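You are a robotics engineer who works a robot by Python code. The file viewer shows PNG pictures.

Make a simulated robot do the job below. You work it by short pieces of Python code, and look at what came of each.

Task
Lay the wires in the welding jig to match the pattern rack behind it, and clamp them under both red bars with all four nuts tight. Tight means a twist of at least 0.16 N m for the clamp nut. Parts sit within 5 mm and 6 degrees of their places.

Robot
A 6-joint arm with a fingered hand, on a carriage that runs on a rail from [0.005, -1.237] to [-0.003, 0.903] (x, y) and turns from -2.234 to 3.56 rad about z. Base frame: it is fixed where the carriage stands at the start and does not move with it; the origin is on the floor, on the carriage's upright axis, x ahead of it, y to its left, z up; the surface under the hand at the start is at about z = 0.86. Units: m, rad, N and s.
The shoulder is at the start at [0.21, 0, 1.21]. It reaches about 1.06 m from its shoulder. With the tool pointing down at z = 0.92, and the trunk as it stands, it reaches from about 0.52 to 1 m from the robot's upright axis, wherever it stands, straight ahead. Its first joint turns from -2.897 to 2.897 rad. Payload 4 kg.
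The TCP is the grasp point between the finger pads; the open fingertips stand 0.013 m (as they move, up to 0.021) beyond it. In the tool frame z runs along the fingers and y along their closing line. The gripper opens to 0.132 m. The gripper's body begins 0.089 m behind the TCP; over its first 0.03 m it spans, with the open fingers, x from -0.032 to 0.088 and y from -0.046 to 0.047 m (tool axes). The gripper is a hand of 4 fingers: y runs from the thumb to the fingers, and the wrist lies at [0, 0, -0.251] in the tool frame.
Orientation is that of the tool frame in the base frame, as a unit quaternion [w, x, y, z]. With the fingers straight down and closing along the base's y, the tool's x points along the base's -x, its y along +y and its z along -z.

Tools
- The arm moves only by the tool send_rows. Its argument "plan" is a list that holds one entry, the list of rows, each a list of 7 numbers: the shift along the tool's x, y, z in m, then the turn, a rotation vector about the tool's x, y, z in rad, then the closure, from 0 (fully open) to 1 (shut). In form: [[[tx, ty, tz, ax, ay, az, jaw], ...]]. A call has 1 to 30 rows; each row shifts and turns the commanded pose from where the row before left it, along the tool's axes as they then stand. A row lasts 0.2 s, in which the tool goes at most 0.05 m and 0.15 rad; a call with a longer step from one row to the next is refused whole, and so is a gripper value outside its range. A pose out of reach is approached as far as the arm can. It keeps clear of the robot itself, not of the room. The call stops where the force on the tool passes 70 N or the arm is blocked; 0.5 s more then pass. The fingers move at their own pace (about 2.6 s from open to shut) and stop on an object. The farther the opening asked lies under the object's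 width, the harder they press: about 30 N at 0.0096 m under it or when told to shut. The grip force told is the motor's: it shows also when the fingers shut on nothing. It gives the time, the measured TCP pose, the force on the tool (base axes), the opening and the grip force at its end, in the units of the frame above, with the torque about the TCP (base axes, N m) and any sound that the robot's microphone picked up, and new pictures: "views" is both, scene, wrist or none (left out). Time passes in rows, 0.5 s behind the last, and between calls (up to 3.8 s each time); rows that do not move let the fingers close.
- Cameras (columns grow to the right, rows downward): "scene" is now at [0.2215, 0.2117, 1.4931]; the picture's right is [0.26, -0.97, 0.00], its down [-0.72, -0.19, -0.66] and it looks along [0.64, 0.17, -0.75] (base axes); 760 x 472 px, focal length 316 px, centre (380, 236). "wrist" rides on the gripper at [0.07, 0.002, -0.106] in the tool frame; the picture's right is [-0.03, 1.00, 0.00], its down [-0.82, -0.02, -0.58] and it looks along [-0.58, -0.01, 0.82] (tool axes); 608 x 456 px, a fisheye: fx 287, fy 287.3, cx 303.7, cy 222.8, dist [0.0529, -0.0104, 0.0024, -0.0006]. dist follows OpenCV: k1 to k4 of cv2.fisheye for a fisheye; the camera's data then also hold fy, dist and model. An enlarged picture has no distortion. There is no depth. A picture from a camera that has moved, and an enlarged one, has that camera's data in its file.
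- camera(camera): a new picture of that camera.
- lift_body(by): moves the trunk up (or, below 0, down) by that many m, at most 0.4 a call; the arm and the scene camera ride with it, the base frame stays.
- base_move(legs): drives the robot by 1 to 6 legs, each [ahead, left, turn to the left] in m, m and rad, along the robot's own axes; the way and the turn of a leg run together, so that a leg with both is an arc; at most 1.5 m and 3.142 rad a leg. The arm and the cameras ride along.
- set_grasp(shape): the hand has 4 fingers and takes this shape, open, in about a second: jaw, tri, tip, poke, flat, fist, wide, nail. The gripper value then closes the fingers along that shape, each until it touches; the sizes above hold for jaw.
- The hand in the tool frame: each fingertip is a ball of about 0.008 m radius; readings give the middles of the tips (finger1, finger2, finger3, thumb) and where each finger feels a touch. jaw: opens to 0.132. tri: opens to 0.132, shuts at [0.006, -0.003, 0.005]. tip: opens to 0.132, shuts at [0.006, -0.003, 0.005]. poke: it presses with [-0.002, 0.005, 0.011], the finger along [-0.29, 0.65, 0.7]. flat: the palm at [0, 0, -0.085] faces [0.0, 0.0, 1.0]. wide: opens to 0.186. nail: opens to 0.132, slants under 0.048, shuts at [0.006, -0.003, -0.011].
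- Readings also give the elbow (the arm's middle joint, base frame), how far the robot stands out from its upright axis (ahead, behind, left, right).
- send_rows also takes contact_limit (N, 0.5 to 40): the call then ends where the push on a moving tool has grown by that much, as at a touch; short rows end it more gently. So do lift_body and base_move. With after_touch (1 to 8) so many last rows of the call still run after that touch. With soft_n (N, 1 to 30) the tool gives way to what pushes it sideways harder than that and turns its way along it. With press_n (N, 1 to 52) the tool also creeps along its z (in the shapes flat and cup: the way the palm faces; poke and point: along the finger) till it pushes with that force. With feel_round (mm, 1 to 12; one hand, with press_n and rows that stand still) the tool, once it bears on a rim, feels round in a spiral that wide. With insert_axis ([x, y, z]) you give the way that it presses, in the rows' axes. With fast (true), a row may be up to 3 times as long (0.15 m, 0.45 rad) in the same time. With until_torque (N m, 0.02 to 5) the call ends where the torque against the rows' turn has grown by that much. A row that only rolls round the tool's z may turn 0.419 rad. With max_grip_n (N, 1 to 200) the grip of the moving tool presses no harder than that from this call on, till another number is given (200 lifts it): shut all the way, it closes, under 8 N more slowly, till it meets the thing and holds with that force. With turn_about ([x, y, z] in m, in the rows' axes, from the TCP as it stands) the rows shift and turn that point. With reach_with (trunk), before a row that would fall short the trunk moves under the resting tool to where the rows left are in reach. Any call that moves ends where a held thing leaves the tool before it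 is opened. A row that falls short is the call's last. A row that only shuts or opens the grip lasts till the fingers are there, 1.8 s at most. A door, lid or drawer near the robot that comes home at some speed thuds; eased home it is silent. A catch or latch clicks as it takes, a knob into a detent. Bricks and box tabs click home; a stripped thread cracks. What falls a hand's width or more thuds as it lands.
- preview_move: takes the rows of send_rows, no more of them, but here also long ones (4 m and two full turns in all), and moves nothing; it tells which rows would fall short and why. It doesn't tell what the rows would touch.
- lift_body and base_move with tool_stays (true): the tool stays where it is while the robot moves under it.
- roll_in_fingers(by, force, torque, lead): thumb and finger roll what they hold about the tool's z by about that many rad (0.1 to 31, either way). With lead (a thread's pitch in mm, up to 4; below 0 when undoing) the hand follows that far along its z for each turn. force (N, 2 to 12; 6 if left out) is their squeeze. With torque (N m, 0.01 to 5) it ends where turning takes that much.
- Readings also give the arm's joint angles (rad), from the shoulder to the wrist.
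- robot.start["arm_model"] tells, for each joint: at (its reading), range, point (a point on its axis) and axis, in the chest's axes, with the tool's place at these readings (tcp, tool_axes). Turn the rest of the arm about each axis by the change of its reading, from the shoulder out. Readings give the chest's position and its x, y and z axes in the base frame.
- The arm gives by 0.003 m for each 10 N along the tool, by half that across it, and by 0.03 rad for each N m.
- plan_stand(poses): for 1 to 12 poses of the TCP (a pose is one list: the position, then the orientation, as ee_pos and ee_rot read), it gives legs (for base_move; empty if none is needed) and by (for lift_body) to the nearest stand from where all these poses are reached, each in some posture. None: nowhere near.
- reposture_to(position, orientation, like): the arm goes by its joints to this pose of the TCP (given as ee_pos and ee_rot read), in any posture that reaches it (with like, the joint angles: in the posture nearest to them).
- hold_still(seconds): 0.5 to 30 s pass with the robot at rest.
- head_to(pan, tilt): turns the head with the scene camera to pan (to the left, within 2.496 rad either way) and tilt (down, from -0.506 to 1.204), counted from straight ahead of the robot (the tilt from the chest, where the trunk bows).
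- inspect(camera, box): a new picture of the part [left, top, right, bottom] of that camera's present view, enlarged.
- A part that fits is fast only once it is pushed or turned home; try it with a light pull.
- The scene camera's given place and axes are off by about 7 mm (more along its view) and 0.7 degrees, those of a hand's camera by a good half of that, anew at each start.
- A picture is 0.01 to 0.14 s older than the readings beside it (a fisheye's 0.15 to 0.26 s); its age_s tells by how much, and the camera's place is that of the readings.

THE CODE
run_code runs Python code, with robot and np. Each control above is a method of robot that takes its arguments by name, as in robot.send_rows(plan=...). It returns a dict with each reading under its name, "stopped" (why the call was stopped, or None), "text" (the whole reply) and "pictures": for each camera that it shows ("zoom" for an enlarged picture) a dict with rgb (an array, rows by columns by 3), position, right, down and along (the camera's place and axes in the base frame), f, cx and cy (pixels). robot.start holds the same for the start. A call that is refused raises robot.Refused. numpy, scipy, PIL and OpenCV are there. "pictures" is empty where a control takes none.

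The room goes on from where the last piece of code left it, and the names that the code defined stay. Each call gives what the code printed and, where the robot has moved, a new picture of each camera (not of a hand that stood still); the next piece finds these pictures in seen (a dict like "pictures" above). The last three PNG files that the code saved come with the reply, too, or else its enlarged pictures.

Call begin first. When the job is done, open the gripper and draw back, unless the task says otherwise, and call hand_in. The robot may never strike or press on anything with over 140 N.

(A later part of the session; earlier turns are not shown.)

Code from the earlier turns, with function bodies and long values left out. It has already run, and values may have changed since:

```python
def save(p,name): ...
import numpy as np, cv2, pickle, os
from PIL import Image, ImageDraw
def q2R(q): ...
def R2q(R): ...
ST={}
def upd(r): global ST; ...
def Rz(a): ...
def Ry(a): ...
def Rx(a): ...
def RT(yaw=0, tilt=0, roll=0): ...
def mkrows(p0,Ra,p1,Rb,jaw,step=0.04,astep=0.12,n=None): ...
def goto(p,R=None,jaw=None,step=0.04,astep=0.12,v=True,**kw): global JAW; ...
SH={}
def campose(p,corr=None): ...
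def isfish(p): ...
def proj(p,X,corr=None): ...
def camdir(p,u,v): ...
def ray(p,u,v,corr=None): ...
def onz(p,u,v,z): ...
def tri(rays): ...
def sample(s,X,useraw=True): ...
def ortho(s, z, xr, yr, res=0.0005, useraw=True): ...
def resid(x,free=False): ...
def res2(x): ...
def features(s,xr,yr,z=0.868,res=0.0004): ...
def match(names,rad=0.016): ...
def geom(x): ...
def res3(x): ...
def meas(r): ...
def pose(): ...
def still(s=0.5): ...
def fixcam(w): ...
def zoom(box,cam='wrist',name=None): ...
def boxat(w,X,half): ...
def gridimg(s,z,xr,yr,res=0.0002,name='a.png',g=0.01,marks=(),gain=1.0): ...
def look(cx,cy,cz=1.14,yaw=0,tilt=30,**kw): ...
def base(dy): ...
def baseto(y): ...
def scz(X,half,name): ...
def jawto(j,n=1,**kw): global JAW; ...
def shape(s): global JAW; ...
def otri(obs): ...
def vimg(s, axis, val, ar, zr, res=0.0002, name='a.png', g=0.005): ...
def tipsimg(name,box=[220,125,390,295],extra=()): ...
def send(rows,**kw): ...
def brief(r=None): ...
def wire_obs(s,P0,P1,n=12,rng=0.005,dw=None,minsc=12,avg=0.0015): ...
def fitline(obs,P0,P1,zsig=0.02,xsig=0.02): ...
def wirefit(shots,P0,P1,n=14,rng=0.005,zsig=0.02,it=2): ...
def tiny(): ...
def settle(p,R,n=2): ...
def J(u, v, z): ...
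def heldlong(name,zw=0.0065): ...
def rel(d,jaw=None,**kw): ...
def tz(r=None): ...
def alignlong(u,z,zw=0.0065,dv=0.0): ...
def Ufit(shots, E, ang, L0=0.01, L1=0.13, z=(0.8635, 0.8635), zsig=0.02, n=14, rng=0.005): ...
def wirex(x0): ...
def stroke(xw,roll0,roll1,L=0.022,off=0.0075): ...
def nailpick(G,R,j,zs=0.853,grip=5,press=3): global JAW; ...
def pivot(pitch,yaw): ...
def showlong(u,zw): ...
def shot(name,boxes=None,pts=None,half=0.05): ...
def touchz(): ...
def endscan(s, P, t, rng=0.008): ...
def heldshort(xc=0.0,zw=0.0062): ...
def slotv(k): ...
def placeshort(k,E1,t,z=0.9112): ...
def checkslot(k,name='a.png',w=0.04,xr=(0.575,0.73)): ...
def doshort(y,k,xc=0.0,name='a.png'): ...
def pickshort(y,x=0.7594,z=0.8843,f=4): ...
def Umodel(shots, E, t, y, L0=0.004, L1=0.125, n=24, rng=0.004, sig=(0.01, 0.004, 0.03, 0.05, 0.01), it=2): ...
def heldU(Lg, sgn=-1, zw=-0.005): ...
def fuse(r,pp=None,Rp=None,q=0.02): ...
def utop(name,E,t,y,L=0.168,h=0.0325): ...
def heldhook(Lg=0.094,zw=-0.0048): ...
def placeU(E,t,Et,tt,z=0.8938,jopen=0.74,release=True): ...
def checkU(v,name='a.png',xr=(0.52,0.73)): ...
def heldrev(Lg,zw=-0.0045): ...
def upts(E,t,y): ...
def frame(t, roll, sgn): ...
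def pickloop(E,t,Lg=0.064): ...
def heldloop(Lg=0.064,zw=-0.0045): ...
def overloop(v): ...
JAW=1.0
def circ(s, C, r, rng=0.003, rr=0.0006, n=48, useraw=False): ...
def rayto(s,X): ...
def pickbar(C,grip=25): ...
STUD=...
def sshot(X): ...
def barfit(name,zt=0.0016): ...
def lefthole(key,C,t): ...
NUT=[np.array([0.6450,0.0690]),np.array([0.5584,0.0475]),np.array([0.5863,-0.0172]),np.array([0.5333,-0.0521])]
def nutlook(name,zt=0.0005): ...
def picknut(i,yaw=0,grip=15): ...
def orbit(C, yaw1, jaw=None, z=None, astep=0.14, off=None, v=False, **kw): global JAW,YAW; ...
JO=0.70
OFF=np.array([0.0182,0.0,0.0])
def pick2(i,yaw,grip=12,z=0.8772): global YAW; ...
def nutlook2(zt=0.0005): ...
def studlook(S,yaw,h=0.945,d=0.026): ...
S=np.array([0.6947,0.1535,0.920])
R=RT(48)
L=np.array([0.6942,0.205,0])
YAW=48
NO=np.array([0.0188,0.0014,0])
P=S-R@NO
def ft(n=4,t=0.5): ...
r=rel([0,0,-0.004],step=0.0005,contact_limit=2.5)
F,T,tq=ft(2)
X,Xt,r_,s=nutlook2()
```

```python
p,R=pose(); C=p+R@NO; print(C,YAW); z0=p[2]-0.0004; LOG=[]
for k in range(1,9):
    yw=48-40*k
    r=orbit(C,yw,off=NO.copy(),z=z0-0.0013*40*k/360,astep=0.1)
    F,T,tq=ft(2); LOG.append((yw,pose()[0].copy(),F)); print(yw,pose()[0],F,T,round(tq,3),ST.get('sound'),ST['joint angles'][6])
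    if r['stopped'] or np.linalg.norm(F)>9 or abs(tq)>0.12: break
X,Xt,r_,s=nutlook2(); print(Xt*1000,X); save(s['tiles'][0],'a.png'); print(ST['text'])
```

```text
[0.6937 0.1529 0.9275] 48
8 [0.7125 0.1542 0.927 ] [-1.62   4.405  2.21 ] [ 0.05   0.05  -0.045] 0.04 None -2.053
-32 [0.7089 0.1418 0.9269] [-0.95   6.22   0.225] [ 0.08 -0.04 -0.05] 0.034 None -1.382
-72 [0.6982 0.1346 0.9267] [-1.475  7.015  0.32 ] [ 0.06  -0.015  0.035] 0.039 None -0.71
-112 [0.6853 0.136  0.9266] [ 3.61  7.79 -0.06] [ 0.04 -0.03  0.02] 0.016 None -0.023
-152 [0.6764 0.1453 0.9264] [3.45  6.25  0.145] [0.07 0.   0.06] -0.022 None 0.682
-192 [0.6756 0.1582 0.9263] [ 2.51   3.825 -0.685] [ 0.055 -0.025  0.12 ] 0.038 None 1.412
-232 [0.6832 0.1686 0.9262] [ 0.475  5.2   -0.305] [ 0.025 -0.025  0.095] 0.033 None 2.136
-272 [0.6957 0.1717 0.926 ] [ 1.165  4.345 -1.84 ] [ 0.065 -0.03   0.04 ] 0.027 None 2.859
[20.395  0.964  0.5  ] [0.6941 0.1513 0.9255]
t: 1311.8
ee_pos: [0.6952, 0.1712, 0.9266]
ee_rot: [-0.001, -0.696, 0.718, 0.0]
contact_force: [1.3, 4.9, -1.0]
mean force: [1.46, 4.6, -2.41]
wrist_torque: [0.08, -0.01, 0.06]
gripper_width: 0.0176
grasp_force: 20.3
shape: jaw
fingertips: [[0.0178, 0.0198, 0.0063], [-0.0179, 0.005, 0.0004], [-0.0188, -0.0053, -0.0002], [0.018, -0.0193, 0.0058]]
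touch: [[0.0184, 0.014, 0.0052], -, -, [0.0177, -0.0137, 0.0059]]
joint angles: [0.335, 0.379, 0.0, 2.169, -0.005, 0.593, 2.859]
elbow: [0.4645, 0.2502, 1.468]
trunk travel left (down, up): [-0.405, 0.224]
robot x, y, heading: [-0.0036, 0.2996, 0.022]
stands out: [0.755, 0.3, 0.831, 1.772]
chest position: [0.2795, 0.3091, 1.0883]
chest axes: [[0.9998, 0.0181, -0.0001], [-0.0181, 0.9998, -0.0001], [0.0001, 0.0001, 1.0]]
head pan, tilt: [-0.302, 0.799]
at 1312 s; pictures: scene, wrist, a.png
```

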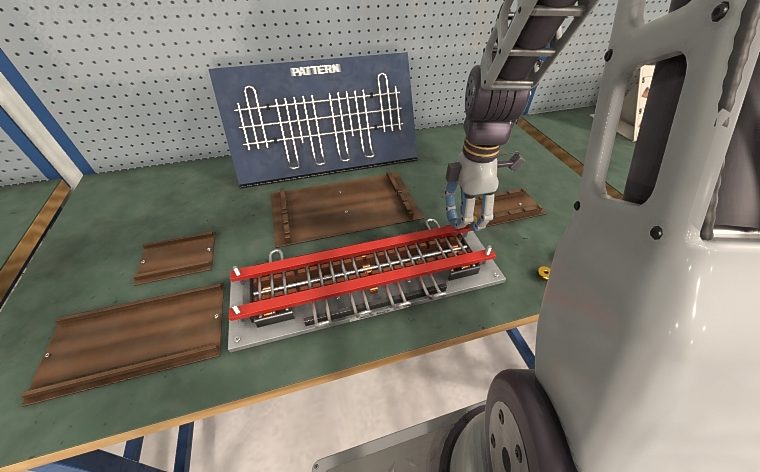

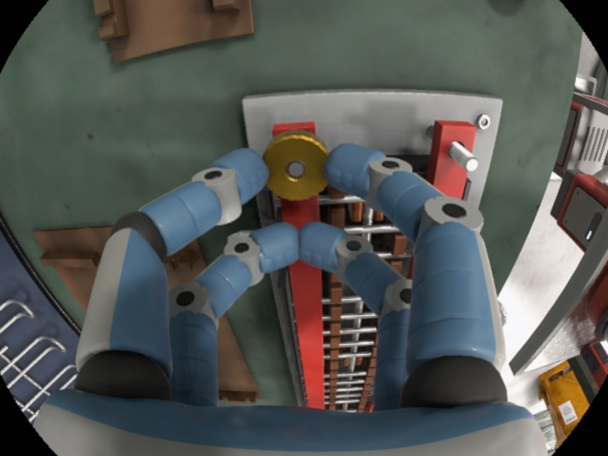

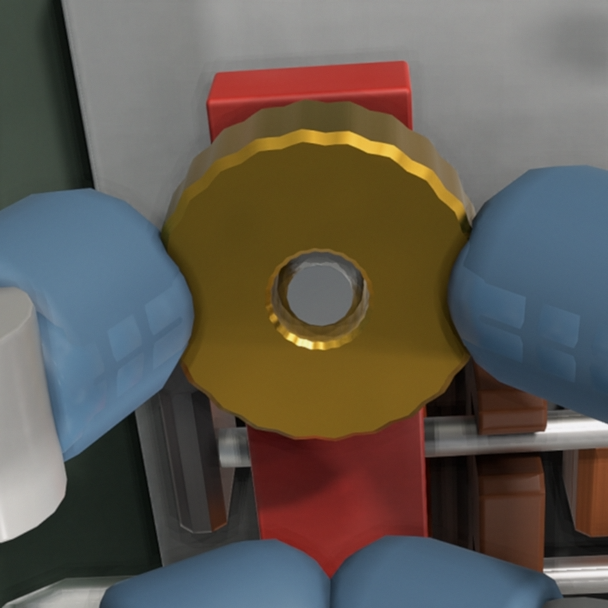

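```python
C=np.array([0.6939,0.1542,0]); NO=np.array([0.0184,0.0008,0])
def regrip(C,yaw,z,grip=14):
    global JAW
    jawto(JO,3,max_grip_n=200)
    if ST['gripper_width']<0.034: jawto(JO,4)
    assert ST['gripper_width']>0.034, ST['gripper_width']
    p,R=pose(); P=np.array([C[0],C[1],z])-R@NO; goto(P,R,v=False)
    r=orbit(C,yaw,off=NO.copy(),z=z,astep=0.145)
    R=RT(yaw); P=np.array([C[0],C[1],z])-R@NO; goto(P,R,v=False)
    if tz(): print('touch before closing',tz())
    r=jawto(1.0,4,max_grip_n=grip)
    return r
def stroke(C,y1,dy=40,pitch=0.0015,tmax=0.08,ut=0.2,adapt=True):
    z=pose()[0][2]; Fs=[]
    while YAW>y1+3:
        yw=max(y1,YAW-dy); z-=pitch*(YAW-yw)/360
        r=orbit(C,yw,off=NO.copy(),z=z,astep=0.1,until_torque=ut)
        F,T,tq=ft(2); Fs.append(F); print(round(YAW),pose()[0],F,round(tq,3),ST.get('sound') or '',ST['grasp_force'])
        if r['stopped'] or np.linalg.norm(F)>12 or tq>tmax: return False,np.array(Fs)
        if adapt: z+=F[2]*0.00012; C[:2]+=F[:2]*0.00008
    return True,np.array(Fs)
r=regrip(C,48,0.9250); brief(r); print(r['fingertips']); print(ft(2))
ok,Fs=stroke(C,-272); print(C)
X,Xt,r_,s=nutlook2(); print(Xt*1000,X); save(s['tiles'][0],'a.png'); scz(S,0.03,'b.png')
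```

```text
t1326 p [0.7068 0.1672 0.9248] ypr [48.   0.   0.1] F [0.0, -0.4, -0.2] T [0.0, -0.01, 0.02] w 0.0159 g 12.8  {'mean force': [0.13, -0.05, 0.18], 'touch': [[0.0169, 0.0161, 0.0052], None, None, [0.0188, -0.0154, 0.0063]]}
[[0.0184, 0.023, 0.0049], [-0.0179, 0.0073, 0.0065], [-0.0177, -0.0059, 0.0061], [0.0178, -0.0217, 0.006]]
(array([ 0.635, -0.46 , -0.01 ]), array([ 0.02 , -0.035,  0.04 ]), np.float64(0.02571905850515388))
8 [0.7122 0.156  0.9248] [ 0.46   0.5   -0.135] 0.003  13.6
-32 [0.7092 0.1437 0.9245] [ 2.09  -1.765  0.065] 0.04  14.1
-72 [0.6989 0.1367 0.9242] [ 2.445 -1.88   0.11 ] 0.039  13.9
-112 [0.6865 0.1373 0.9242] [ 1.95  -0.595 -0.245] 0.042  13.9
-152 [0.678  0.1459 0.924 ] [-0.94  -0.95   0.065] 0.023  14.2
-192 [0.6765 0.1585 0.9239] [-0.095 -3.285 -0.01 ] -0.016  13.7
-232 [0.6838 0.1683 0.9237] [-1.545 -2.44  -0.22 ] 0.039  13.7
-272 [0.6958 0.1718 0.9236] [ 0.32   0.355 -0.085] 0.015  13.4
[0.6943 0.1534 0.    ]
[19.3619  1.2421  0.4984] [0.6939 0.1524 0.9231]
at 1350 s; pictures: scene, wrist, a.png, b.png
```

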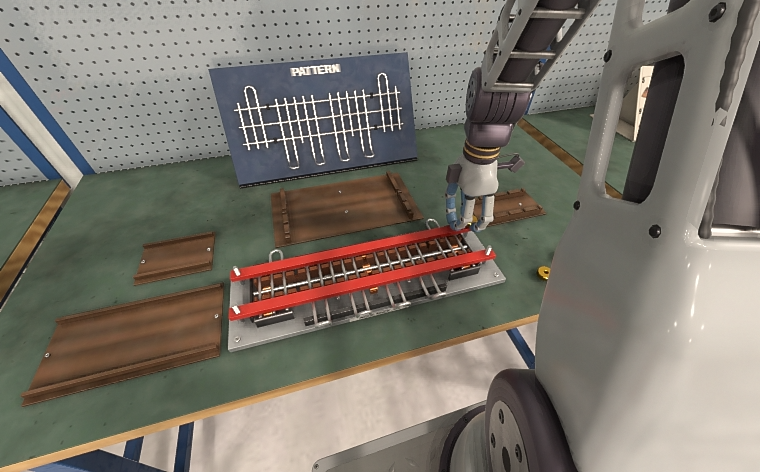

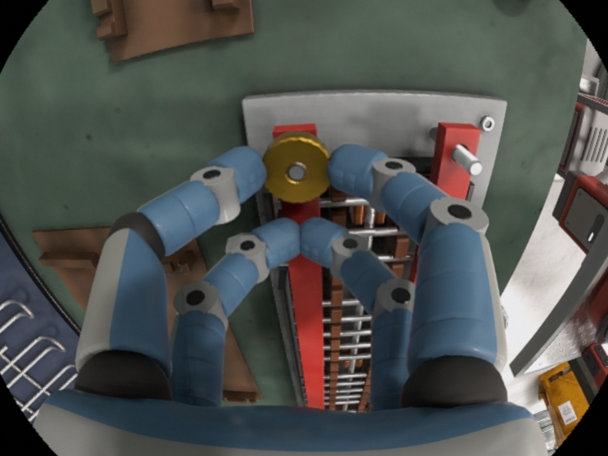

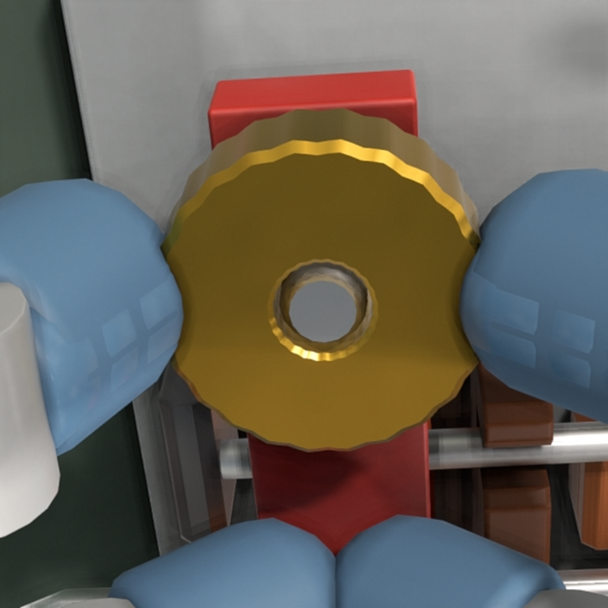

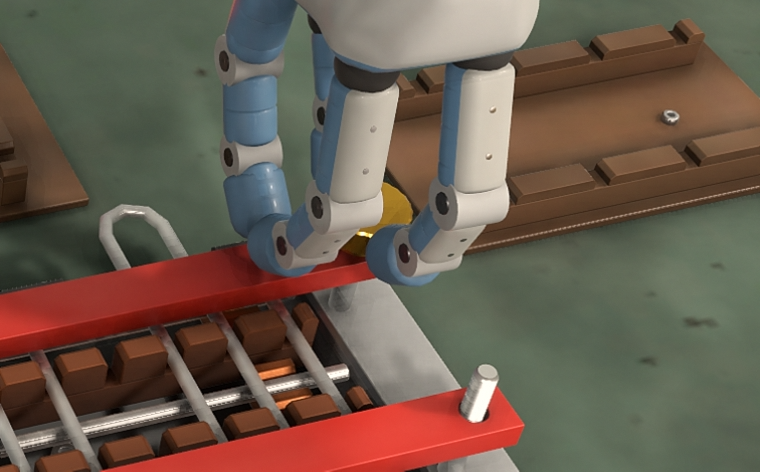

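```python
def endimg(X,half=0.02):
    scz(X,half,'tmp.jpg'); return np.array(Image.open('tmp.jpg').convert('RGB'))
def redstat(im):
    f=im.astype(float); m=(f[...,0]>1.8*f[...,1])&(f[...,0]>1.8*f[...,2])&(f[...,0]>90)
    h,w=m.shape; cols=m[:,int(w*0.62):int(w*0.75)]
    return np.mean([np.argmax(c) for c in cols.T])
E=np.array([0.6928,0.6166,0.905]); im0=endimg(E); Image.fromarray(im0).save('a.png'); print(im0.shape,redstat(im0))
TURN={'Rf':640}
r=regrip(C,48,0.9240); brief(r)
z=0.9240
while YAW>-265:
    yw=YAW-40; z=max(0.9230,z-0.0015/9)
    r=orbit(C,yw,off=NO.copy(),z=z,astep=0.1,until_torque=0.2); TURN['Rf']+=40
    F,T,tq=ft(2); im=endimg(E); d=redstat(im)-redstat(im0); print(TURN['Rf'],round(YAW),pose()[0],F,round(tq,3),round(d,1))
    C[:2]+=F[:2]*0.00005
    if r['stopped'] or tq>0.08 or abs(d)>4: break
Image.fromarray(im).save('b.png')
X,Xt,r_,s=nutlook2(); save(s['tiles'][0],'c.png')
```

```text
(472, 760, 3) 140.82828282828282
t1363 p [0.7073 0.1668 0.9242] ypr [48.   0.  -0.1] F [0.0, -0.4, 0.0] T [-0.05, -0.01, 0.02] w 0.0195 g 7.1  {'mean force': [0.14, -0.18, 0.2]}
680 8 [0.7126 0.1552 0.9238] [0.3   3.55  0.075] 0.02 0.0
720 -32 [0.7096 0.1432 0.9239] [ 0.13   1.645 -0.22 ] -0.009 0.1
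760 -72 [0.6993 0.1359 0.9235] [3.965 0.18  1.62 ] 0.021 0.1
800 -112 [0.6868 0.1368 0.9234] [ 2.425 -0.575 -0.01 ] 0.04 0.1
840 -152 [0.678  0.1457 0.9235] [ 2.75  -0.755  0.085] 0.009 0.2
880 -192 [0.677  0.1584 0.9232] [ 0.67 -2.25  0.11] 0.012 0.1
920 -232 [0.684  0.1682 0.9231] [ 0.645 -2.14  -0.125] 0.028 0.2
960 -272 [0.6963 0.1716 0.9231] [ 0.21  -0.055  0.1  ] 0.021 0.0
at 1387 s; pictures: scene, wrist, a.png, b.png, c.png
```

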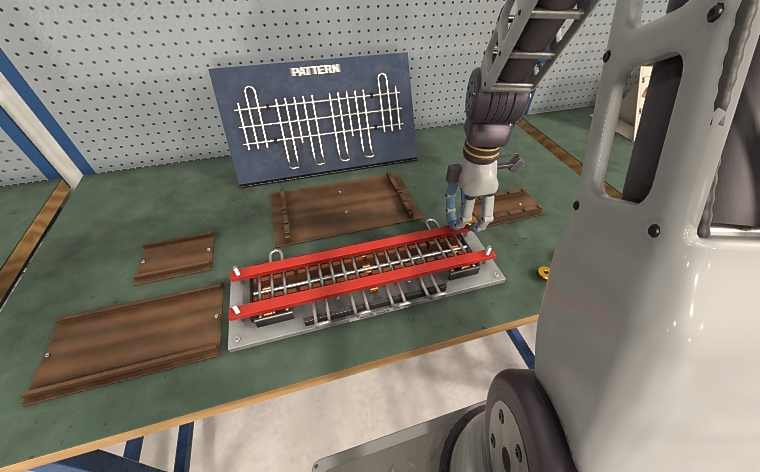

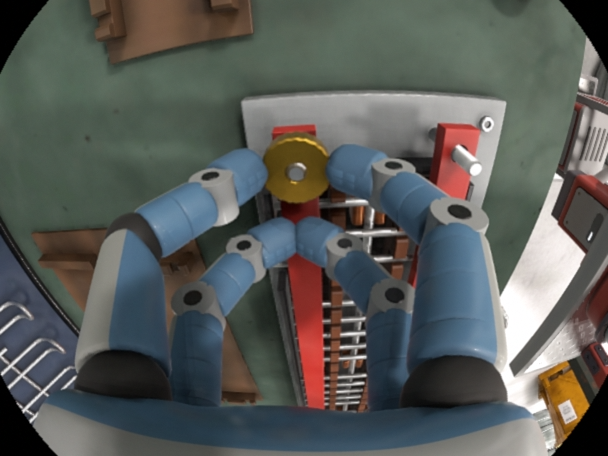

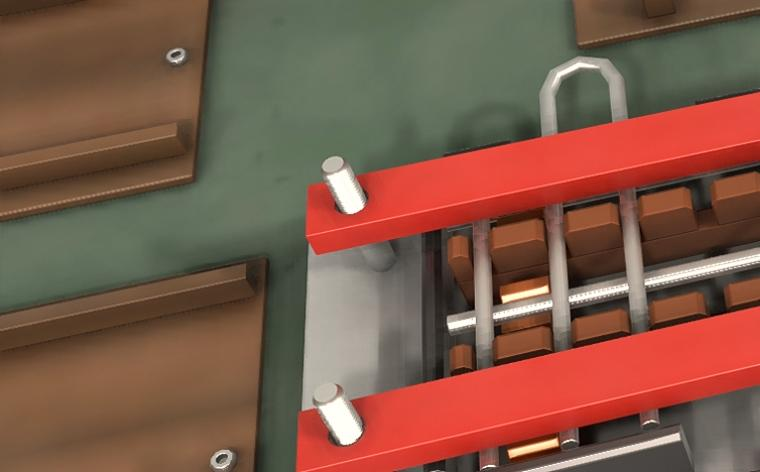

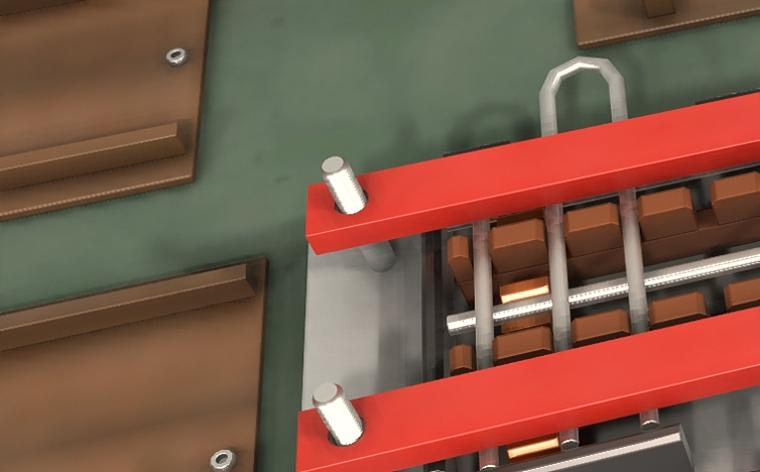

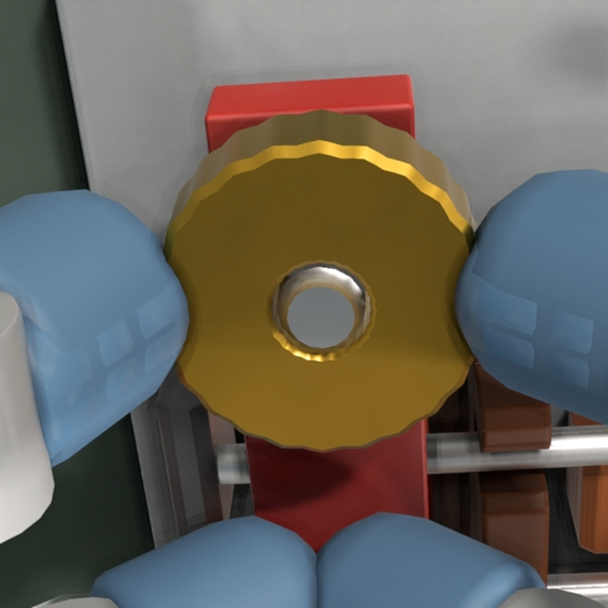

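```python
def regrip(C,yaw,z,grip=14):
    global JAW
    jawto(JO,3,max_grip_n=200)
    if ST['gripper_width']<0.034: jawto(JO,4)
    assert ST['gripper_width']>0.034, ST['gripper_width']
    p,R=pose(); P=np.array([C[0],C[1],z])-R@NO; goto(P,R,v=False)
    r=orbit(C,yaw,off=NO.copy(),z=z,astep=0.145)
    R=RT(yaw); P=np.array([C[0],C[1],z])-R@NO; goto(P,R,v=False)
    if tz(): print('touch before closing',tz())
    return close(grip)
def close(grip):
    r=jawto(1.0,4,max_grip_n=grip)
    for k in range(4):
        t=tz()
        if t and t[0] and t[3] and ST['grasp_force']>0.8*min(grip,28): break
        r=jawto(1.0,4)
    return r
def watchturn(key,C,y1,dy,E,ref,zmin=0.9228,tmax=0.08):
    z=pose()[0][2]
    while YAW>y1+5:
        yw=max(y1,YAW-dy); z=max(zmin,z-0.0015*(YAW-yw)/360); ya=YAW
        r=orbit(C,yw,off=NO.copy(),z=z,astep=0.1,until_torque=0.2); TURN[key]+=ya-YAW
        F,T,tq=ft(2); d=0 if E is None else redstat(endimg(E))-ref; print(round(TURN[key]),round(YAW),pose()[0],F,round(tq,3),round(d,1),ST.get('sound') or '')
        C[:2]+=F[:2]*0.00005
        if r['stopped'] or tq>tmax or abs(d)>2.5: return False
    return True
ref=redstat(im0)
r=regrip(C,48,0.9232); brief(r)
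ok=watchturn('Rf',C,-272,32,E,ref)
Image.fromarray(endimg(E)).save('b.png')
X,Xt,r_,s=nutlook2(); save(s['tiles'][0],'c.png')
```

```text
t1400 p [0.7077 0.1663 0.9231] ypr [48.  0.  0.] F [-1.2, 1.0, -0.1] T [0.03, 0.0, 0.02] w 0.0159 g 14.0  {'mean force': [-0.16, 0.29, 0.08], 'touch': [[0.0181, 0.0154, 0.0046], None, None, [0.0189, -0.0133, 0.0053]]}
992 16 [0.7128 0.1576 0.923 ] [-1.48  -1.365 -0.02 ] 0.027 0.0 
1024 -16 [0.712  0.1475 0.923 ] [-0.135  0.095  0.09 ] 0.036 0.1 
1056 -48 [0.7063 0.1388 0.9227] [-0.435  2.61   0.075] 0.059 0.0 
1088 -80 [0.6973 0.1352 0.9229] [ 0.255 -0.84   0.56 ] 0.018 0.1 
1120 -112 [0.6872 0.1366 0.9229] [-0.025 -0.055  0.075] 0.03 0.0 
1152 -144 [0.6795 0.1434 0.9228] [ 0.57  -1.915  0.055] 0.045 0.1 
1184 -176 [0.6763 0.1529 0.9228] [ 1.49  -1.045  0.06 ] 0.04 0.1 
1216 -208 [0.6789 0.1627 0.9229] [ 2.625 -0.345 -0.545] 0.046 0.1 
1248 -240 [0.6865 0.1696 0.9231] [-0.035 -1.26   0.11 ] -0.044 0.1 
1280 -272 [0.6964 0.1714 0.9231] [-2.57  0.87 -0.2 ] 0.028 0.1
at 1427 s; pictures: scene, wrist, b.png, c.png
```

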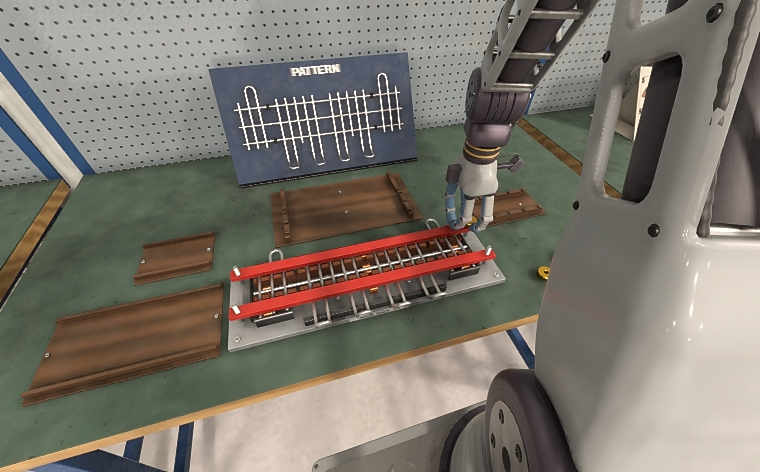

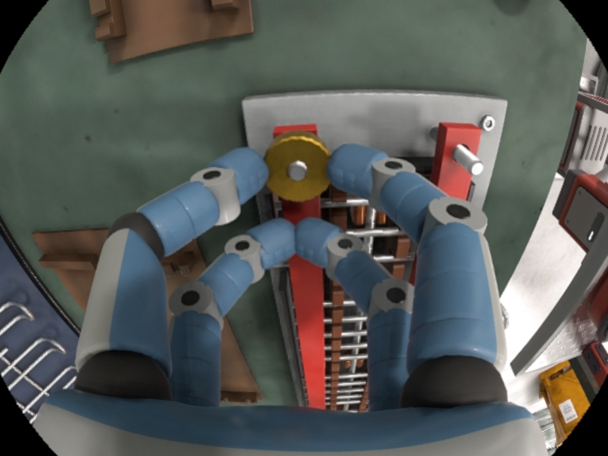

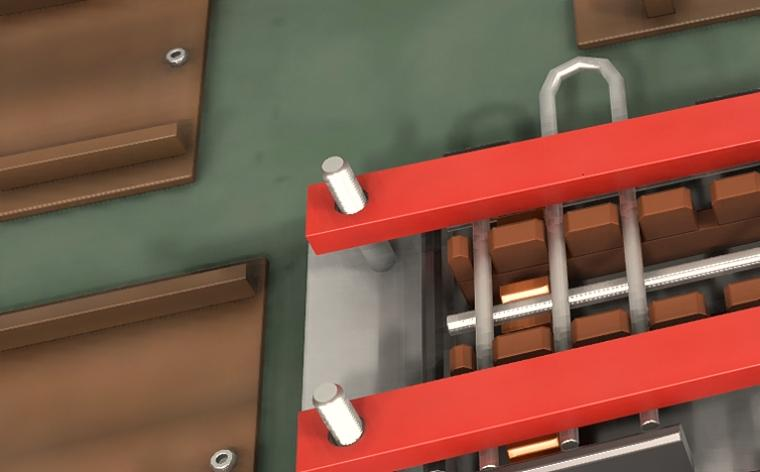

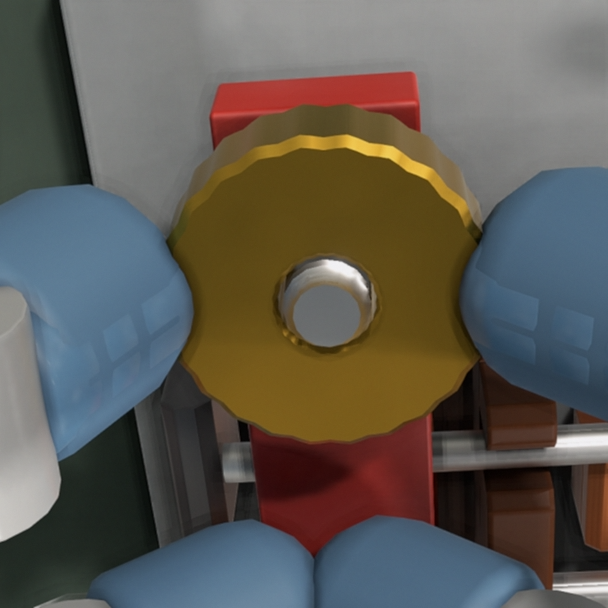

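```python
r=regrip(C,48,0.9228); brief(r)
ok=watchturn('Rf',C,-272,20,E,ref,zmin=0.9225)
Image.fromarray(endimg(E)).save('b.png')
X,Xt,r_,s=nutlook2(); save(s['tiles'][0],'c.png')
```

```text
t1440 p [0.7075 0.1662 0.9228] ypr [48.  0. -0.] F [-0.6, 0.0, 0.3] T [0.02, 0.02, 0.01] w 0.015 g 14.0  {'mean force': [-0.14, -0.02, 0.11], 'touch': [[0.0184, 0.0156, 0.0057], None, None, [0.017, -0.0138, 0.0049]]}
1300 28 [0.7112 0.1611 0.9227] [-0.44   0.44  -0.275] 0.021 0.0 
1320 8 [0.713  0.155  0.9229] [-1.84  -1.765  0.035] 0.026 0.1 
1340 -12 [0.7126 0.1486 0.9225] [-2.555  0.64  -0.245] 0.035 0.0 
1360 -32 [0.7099 0.1426 0.9226] [-0.855  2.985  0.165] 0.071 0.0 
1380 -52 [0.7054 0.1384 0.9225] [-0.98   0.525 -0.105] 0.046 0.0 
1400 -72 [0.6997 0.1355 0.9228] [-2.94   0.575  0.13 ] 0.031 0.0 
1420 -92 [0.693  0.135  0.9225] [-2.32   0.84   2.855] 0.031 0.0 
1440 -112 [0.6868 0.1366 0.9226] [-0.025  0.4    2.25 ] 0.087 -0.0
at 1459 s; pictures: scene, wrist, b.png, c.png
```

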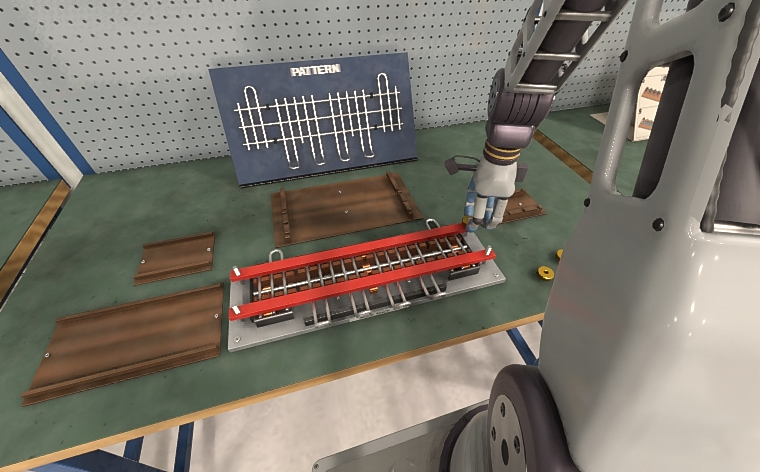

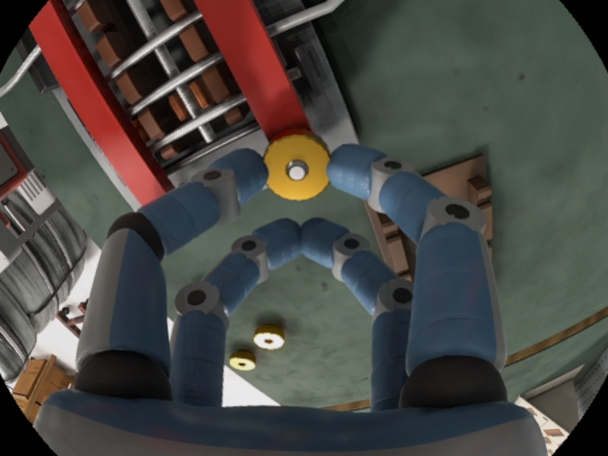

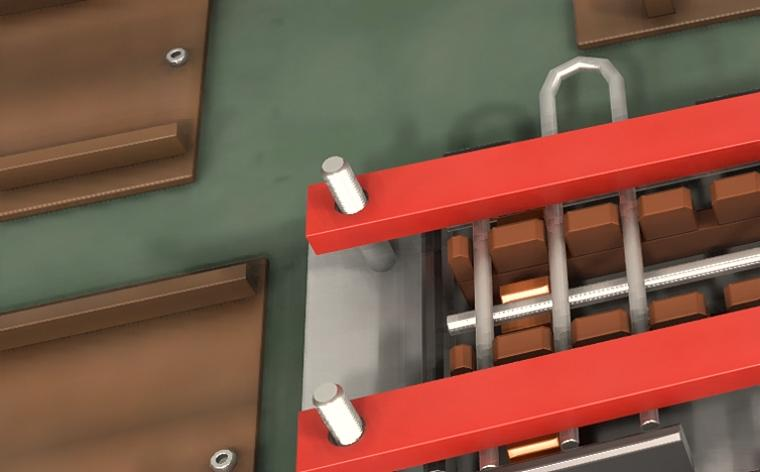

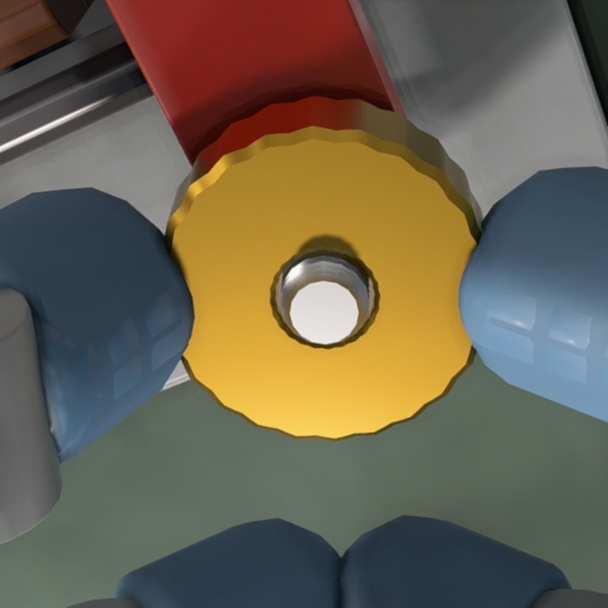

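```python
print(ft(10))
ya=YAW; r=orbit(C,YAW-8,off=NO.copy(),astep=0.05,until_torque=0.15); TURN['Rf']+=ya-YAW
print(TURN, ft(10), redstat(endimg(E))-ref, ST['fingertips'])
X,Xt,r_,s=nutlook2(); save(s['tiles'][0],'c.png')
```

```text
(array([-0.923, -0.015,  1.771]), array([ 0.041, -0.015,  0.12 ]), np.float64(0.10462779482195175))
{'Rf': np.float64(1447.7403509303062)} (array([-0.645,  0.058,  0.367]), array([ 0.012, -0.001,  0.159]), np.float64(0.14839029121633754)) 0.04040404040404155 [[0.0179, 0.0206, 0.0046], [-0.0182, 0.0058, 0.0044], [-0.0178, -0.0037, 0.0031], [0.0176, -0.02, 0.005]]
at 1471 s; pictures: scene, wrist, c.png
```

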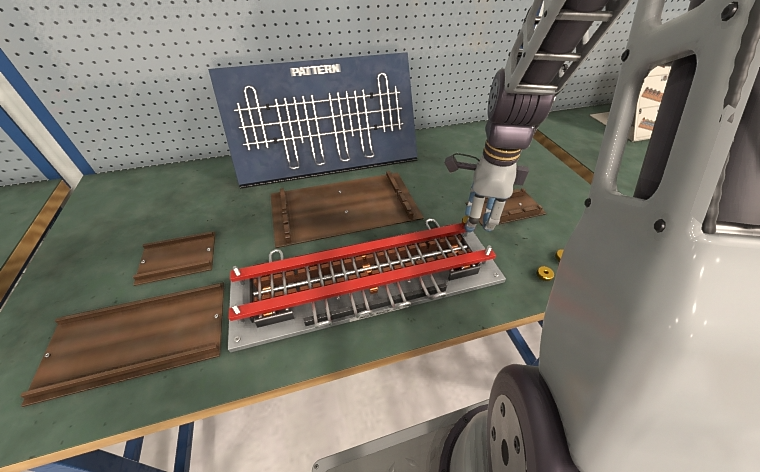

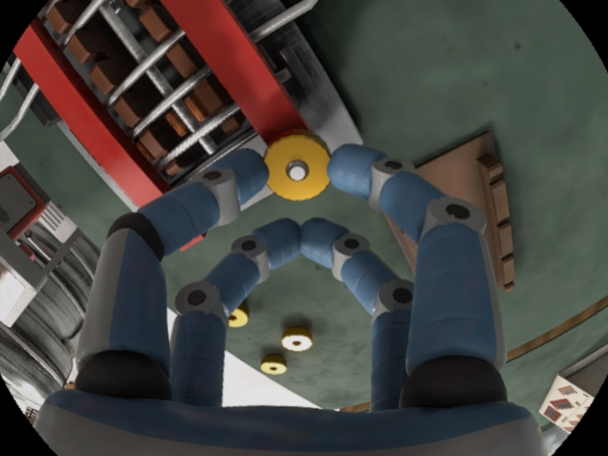

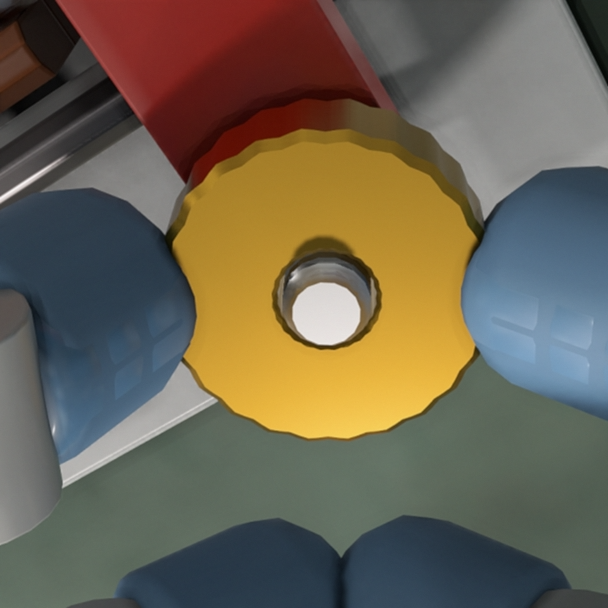

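```python
AX={'Rf':C.copy()}; print(AX)
def release(h=0.05):
    jawto(JO,3,max_grip_n=200)
    if ST['gripper_width']<0.034: jawto(JO,4)
    print('released',ST['gripper_width'],tz())
    rel([0,0,0.02],step=0.005,v=False); rel([0,0,h-0.02],step=0.02,v=False)
def pick2(i,yaw,grip=20,z=0.8772):
    global YAW
    R=RT(yaw); N=np.array([*NUT[i],z])
    p,Ra=pose(); goto(N-Ra@NO+[0,0,0.10],Ra,jaw=JO,step=0.03,v=False)
    orbit(N,yaw,jaw=JO,off=NO.copy())
    goto(N-R@NO+[0,0,0.05],R,jaw=JO,step=0.03,v=False); settle(N-R@NO+[0,0,0.028],R,2)
    s=shot('np',pts=[[*NUT[i],0.8765]],half=0.025); X,r_,I=circ(s,np.array([*NUT[i],0.8765]),0.0043,rng=0.004,rr=0.0002); print('nut seen',X,r_,NUT[i])
    N[:2]=X[:2]; P=N-R@np.array([0.0188,0.001,0])
    goto(P+[0,0,0.02],R,v=False); r=goto(P,R,step=0.002,contact_limit=2.5)
    if r['stopped']: print(tz()); return False
    print('before',nutlook2()[1]*1000)
    r=close(grip); brief(r); print(r['fingertips'])
    print('on bench',nutlook2()[1]*1000)
    r=rel([0,0,0.012],step=0.003,v=False); r=still(1); print(r['mean force'],r['gripper_width'],tz())
    X,Xt,r_,s=nutlook2(); print('in hand',Xt*1000,r_); save(s['tiles'][0],'a.png'); return True
release(0.055)
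scz(np.array([0.694,0.153,0.915]),0.03,'b.png')
pick2(1,-170)
```

```text
{'Rf': array([0.6942, 0.1534, 0.    ])}
released 0.041 None
nut seen [0.5596 0.0476 0.8765] 0.004300000000000001 [0.5584 0.0475]
t1485 p [0.5408 0.0453 0.8772] ypr [-170.   -0.   -0.] F [0.3, -0.8, 0.6] T [-0.02, 0.0, 0.0] w 0.0409 g 0.0  
before [18.5524  0.3057  0.4999]
t1489 p [0.5408 0.0453 0.8772] ypr [-170.   -0.   -0.] F [0.3, -0.2, 0.3] T [0.02, 0.01, 0.05] w 0.0171 g 19.8  {'mean force': [-0.11, 0.14, 0.32], 'touch': [[0.018, 0.0145, 0.0047], None, None, [0.0192, -0.0151, 0.0034]]}
[[0.0174, 0.0185, 0.0051], [-0.018, 0.0046, 0.0042], [-0.0185, -0.0036, 0.0044], [0.019, -0.0202, 0.0036]]
on bench [18.2788  0.0139  0.5   ]
[0.11, 0.0, -0.48] 0.0171 [[17.8, 13.6, 4.8], None, None, [18.5, -15.5, 4.5]]
in hand [18.71    0.3334  0.4999] 0.004400000000000001
at 1492 s; pictures: scene, wrist, b.png, a.png
```

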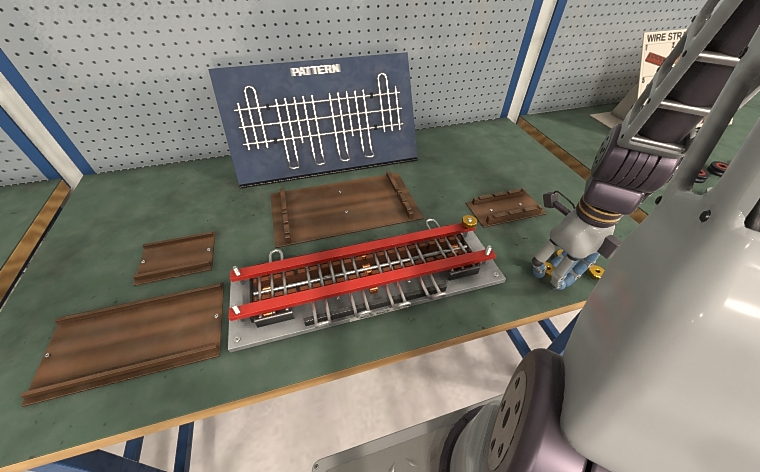

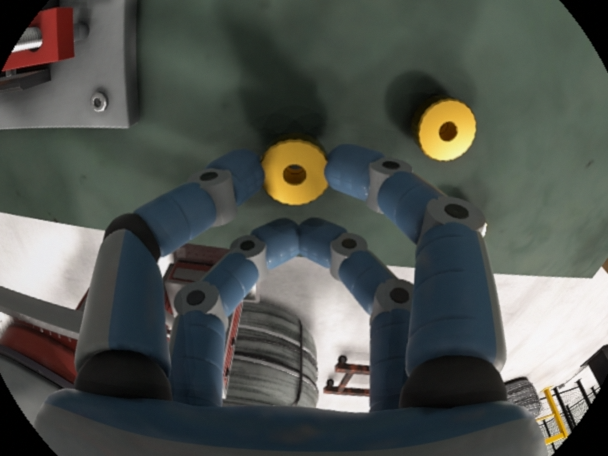

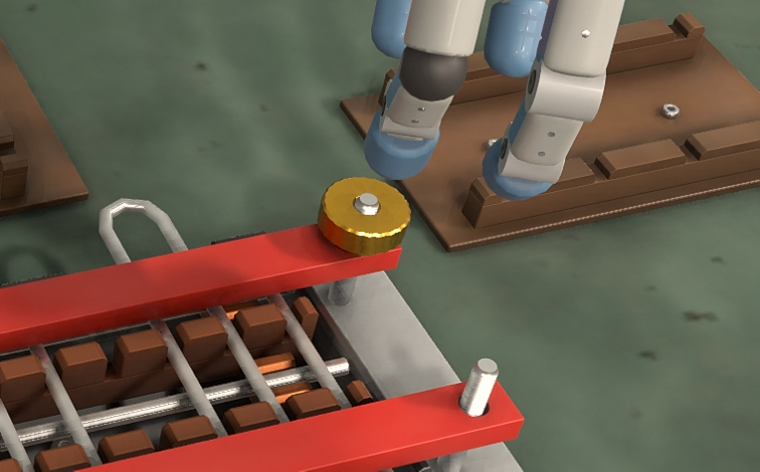

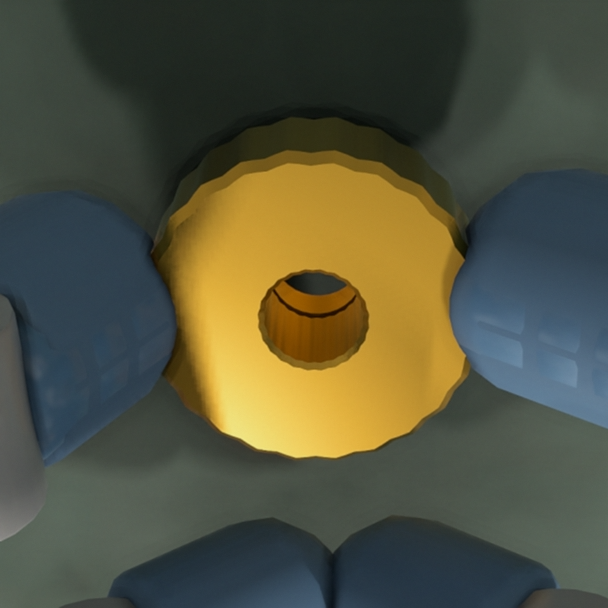

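```python
def ylim():
    q1=np.degrees(ST['joint angles'][0]); return -90-q1+156,-90-q1-160
def carry(key,no):
    S=STUD[key].copy(); S[2]=0.9235
    p,R=pose(); goto([p[0],p[1],0.98],R,step=0.02,v=False)
    if S[1]>0.4: goto(np.array([0.68,0.25,0.98])-R@no,R,step=0.035,v=False)
    goto(np.array([S[0],S[1],0.98])-R@no,R,step=0.035,v=False)
    hi,lo=ylim(); orbit(S,round(hi),off=no.copy(),astep=0.145); R=RT(round(hi))
    P=S-R@(no+[0.030,0,0]); P[2]=0.955; goto(P,R,step=0.012,v=False); settle(P,R,2)
    s=shot('sl',pts=[S],half=0.03); gridimg(s,S[2],(S[0]-0.012,S[0]+0.012),(S[1]-0.012,S[1]+0.012),0.00006,'b.png',g=0.002,marks=[S])
    X,Xt,r_,s=nutlook2(); print('in hand',Xt*1000,ST['fingertips'],ST['joint angles'],YAW); save(s['tiles'][0],'a.png')
no=np.array([0.0181,-0.0005,0])
carry('Lf',no)
```

```text
in hand [18.8473  0.3962  0.5002] [[0.0176, 0.0196, 0.0038], [-0.018, 0.0046, 0.0042], [-0.0185, -0.0036, 0.0044], [0.019, -0.0202, 0.0036]] [-0.707, 0.503, 0.0, 1.845, -0.003, 0.794, -2.644] 103.20926038346344
at 1510 s; pictures: scene, wrist, b.png, a.png
```

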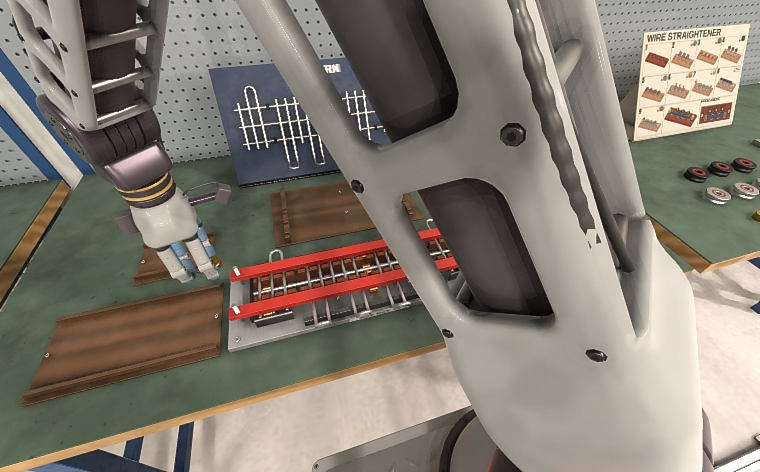

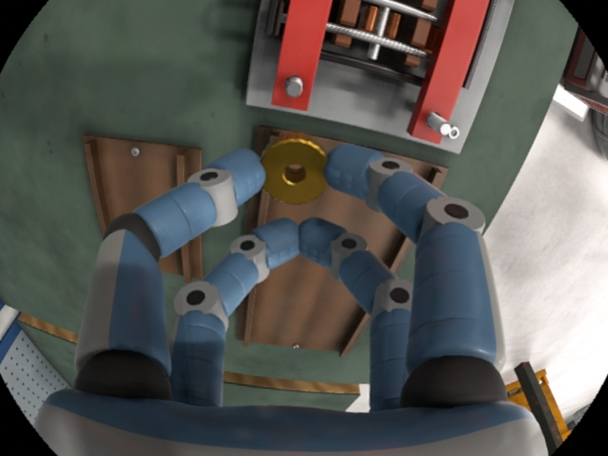

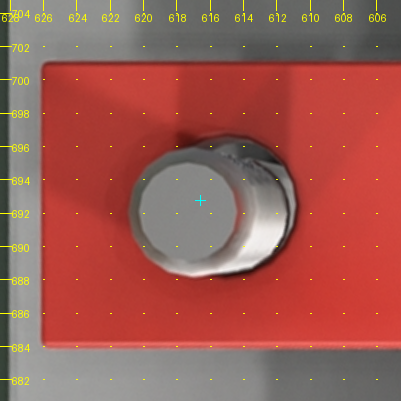

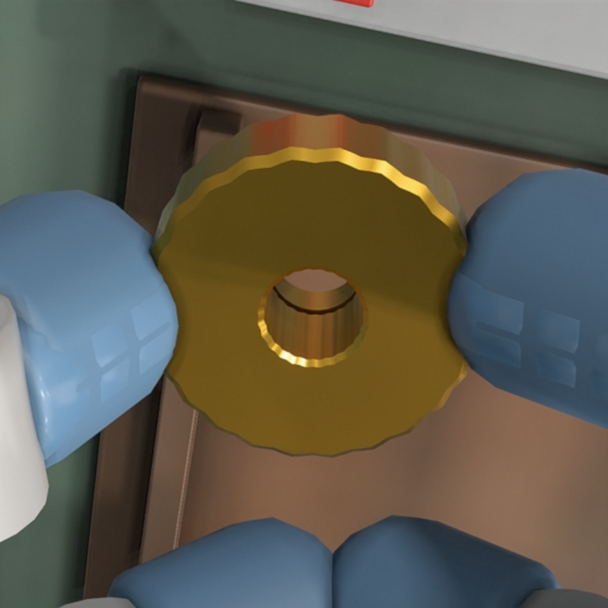

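```python
def seton(key,no,dS=(0,0)):
    global NO
    S=STUD[key].copy(); S[:2]+=dS; R=RT(round(YAW)); P=S-R@no; P[2]=0.955
    goto(P,R,step=0.012,v=False); P[2]=0.946; settle(P,R,2)
    NO=no.copy()
    for k in range(5):
        p,_=pose(); r=goto([p[0],p[1],0.9245],R,step=0.0008,contact_limit=2.2,v=False)
        F,T,tq=ft(2); print(k,pose()[0],F)
        if np.hypot(*F[:2])>1.0: rel([F[0]*0.00022,F[1]*0.00022,0],v=False)
        elif F[2]>0.2 or pose()[0][2]<0.9275: break
    X,Xt,r_,s=nutlook2(); print(Xt*1000); save(s['tiles'][0],'a.png')
    p,R=pose(); return S,p+R@no
S,Cn=seton('Lf',no,(0,0.0003)); print(S,Cn)
```

```text
t1520 p [0.688  0.6342 0.9247] ypr [102.9  -0.1   0.2] F [-0.6, -0.1, -1.7] T [0.07, -0.02, 0.0] w 0.0171 g 20.2 STOP:stopped in row 27: the force on the tool changed by as much as was ask {'touch': [[0.0182, 0.0131, 0.0043], None, None, [0.0185, -0.0148, 0.0039]]}
0 [0.688  0.6342 0.9247] [ 0.75  -0.205 -2.295]
[18.9797  0.179   0.4998]
[0.6928 0.6169 0.92  ] [0.6925 0.6166 0.9247]
at 1521 s; pictures: scene, wrist, a.png
```

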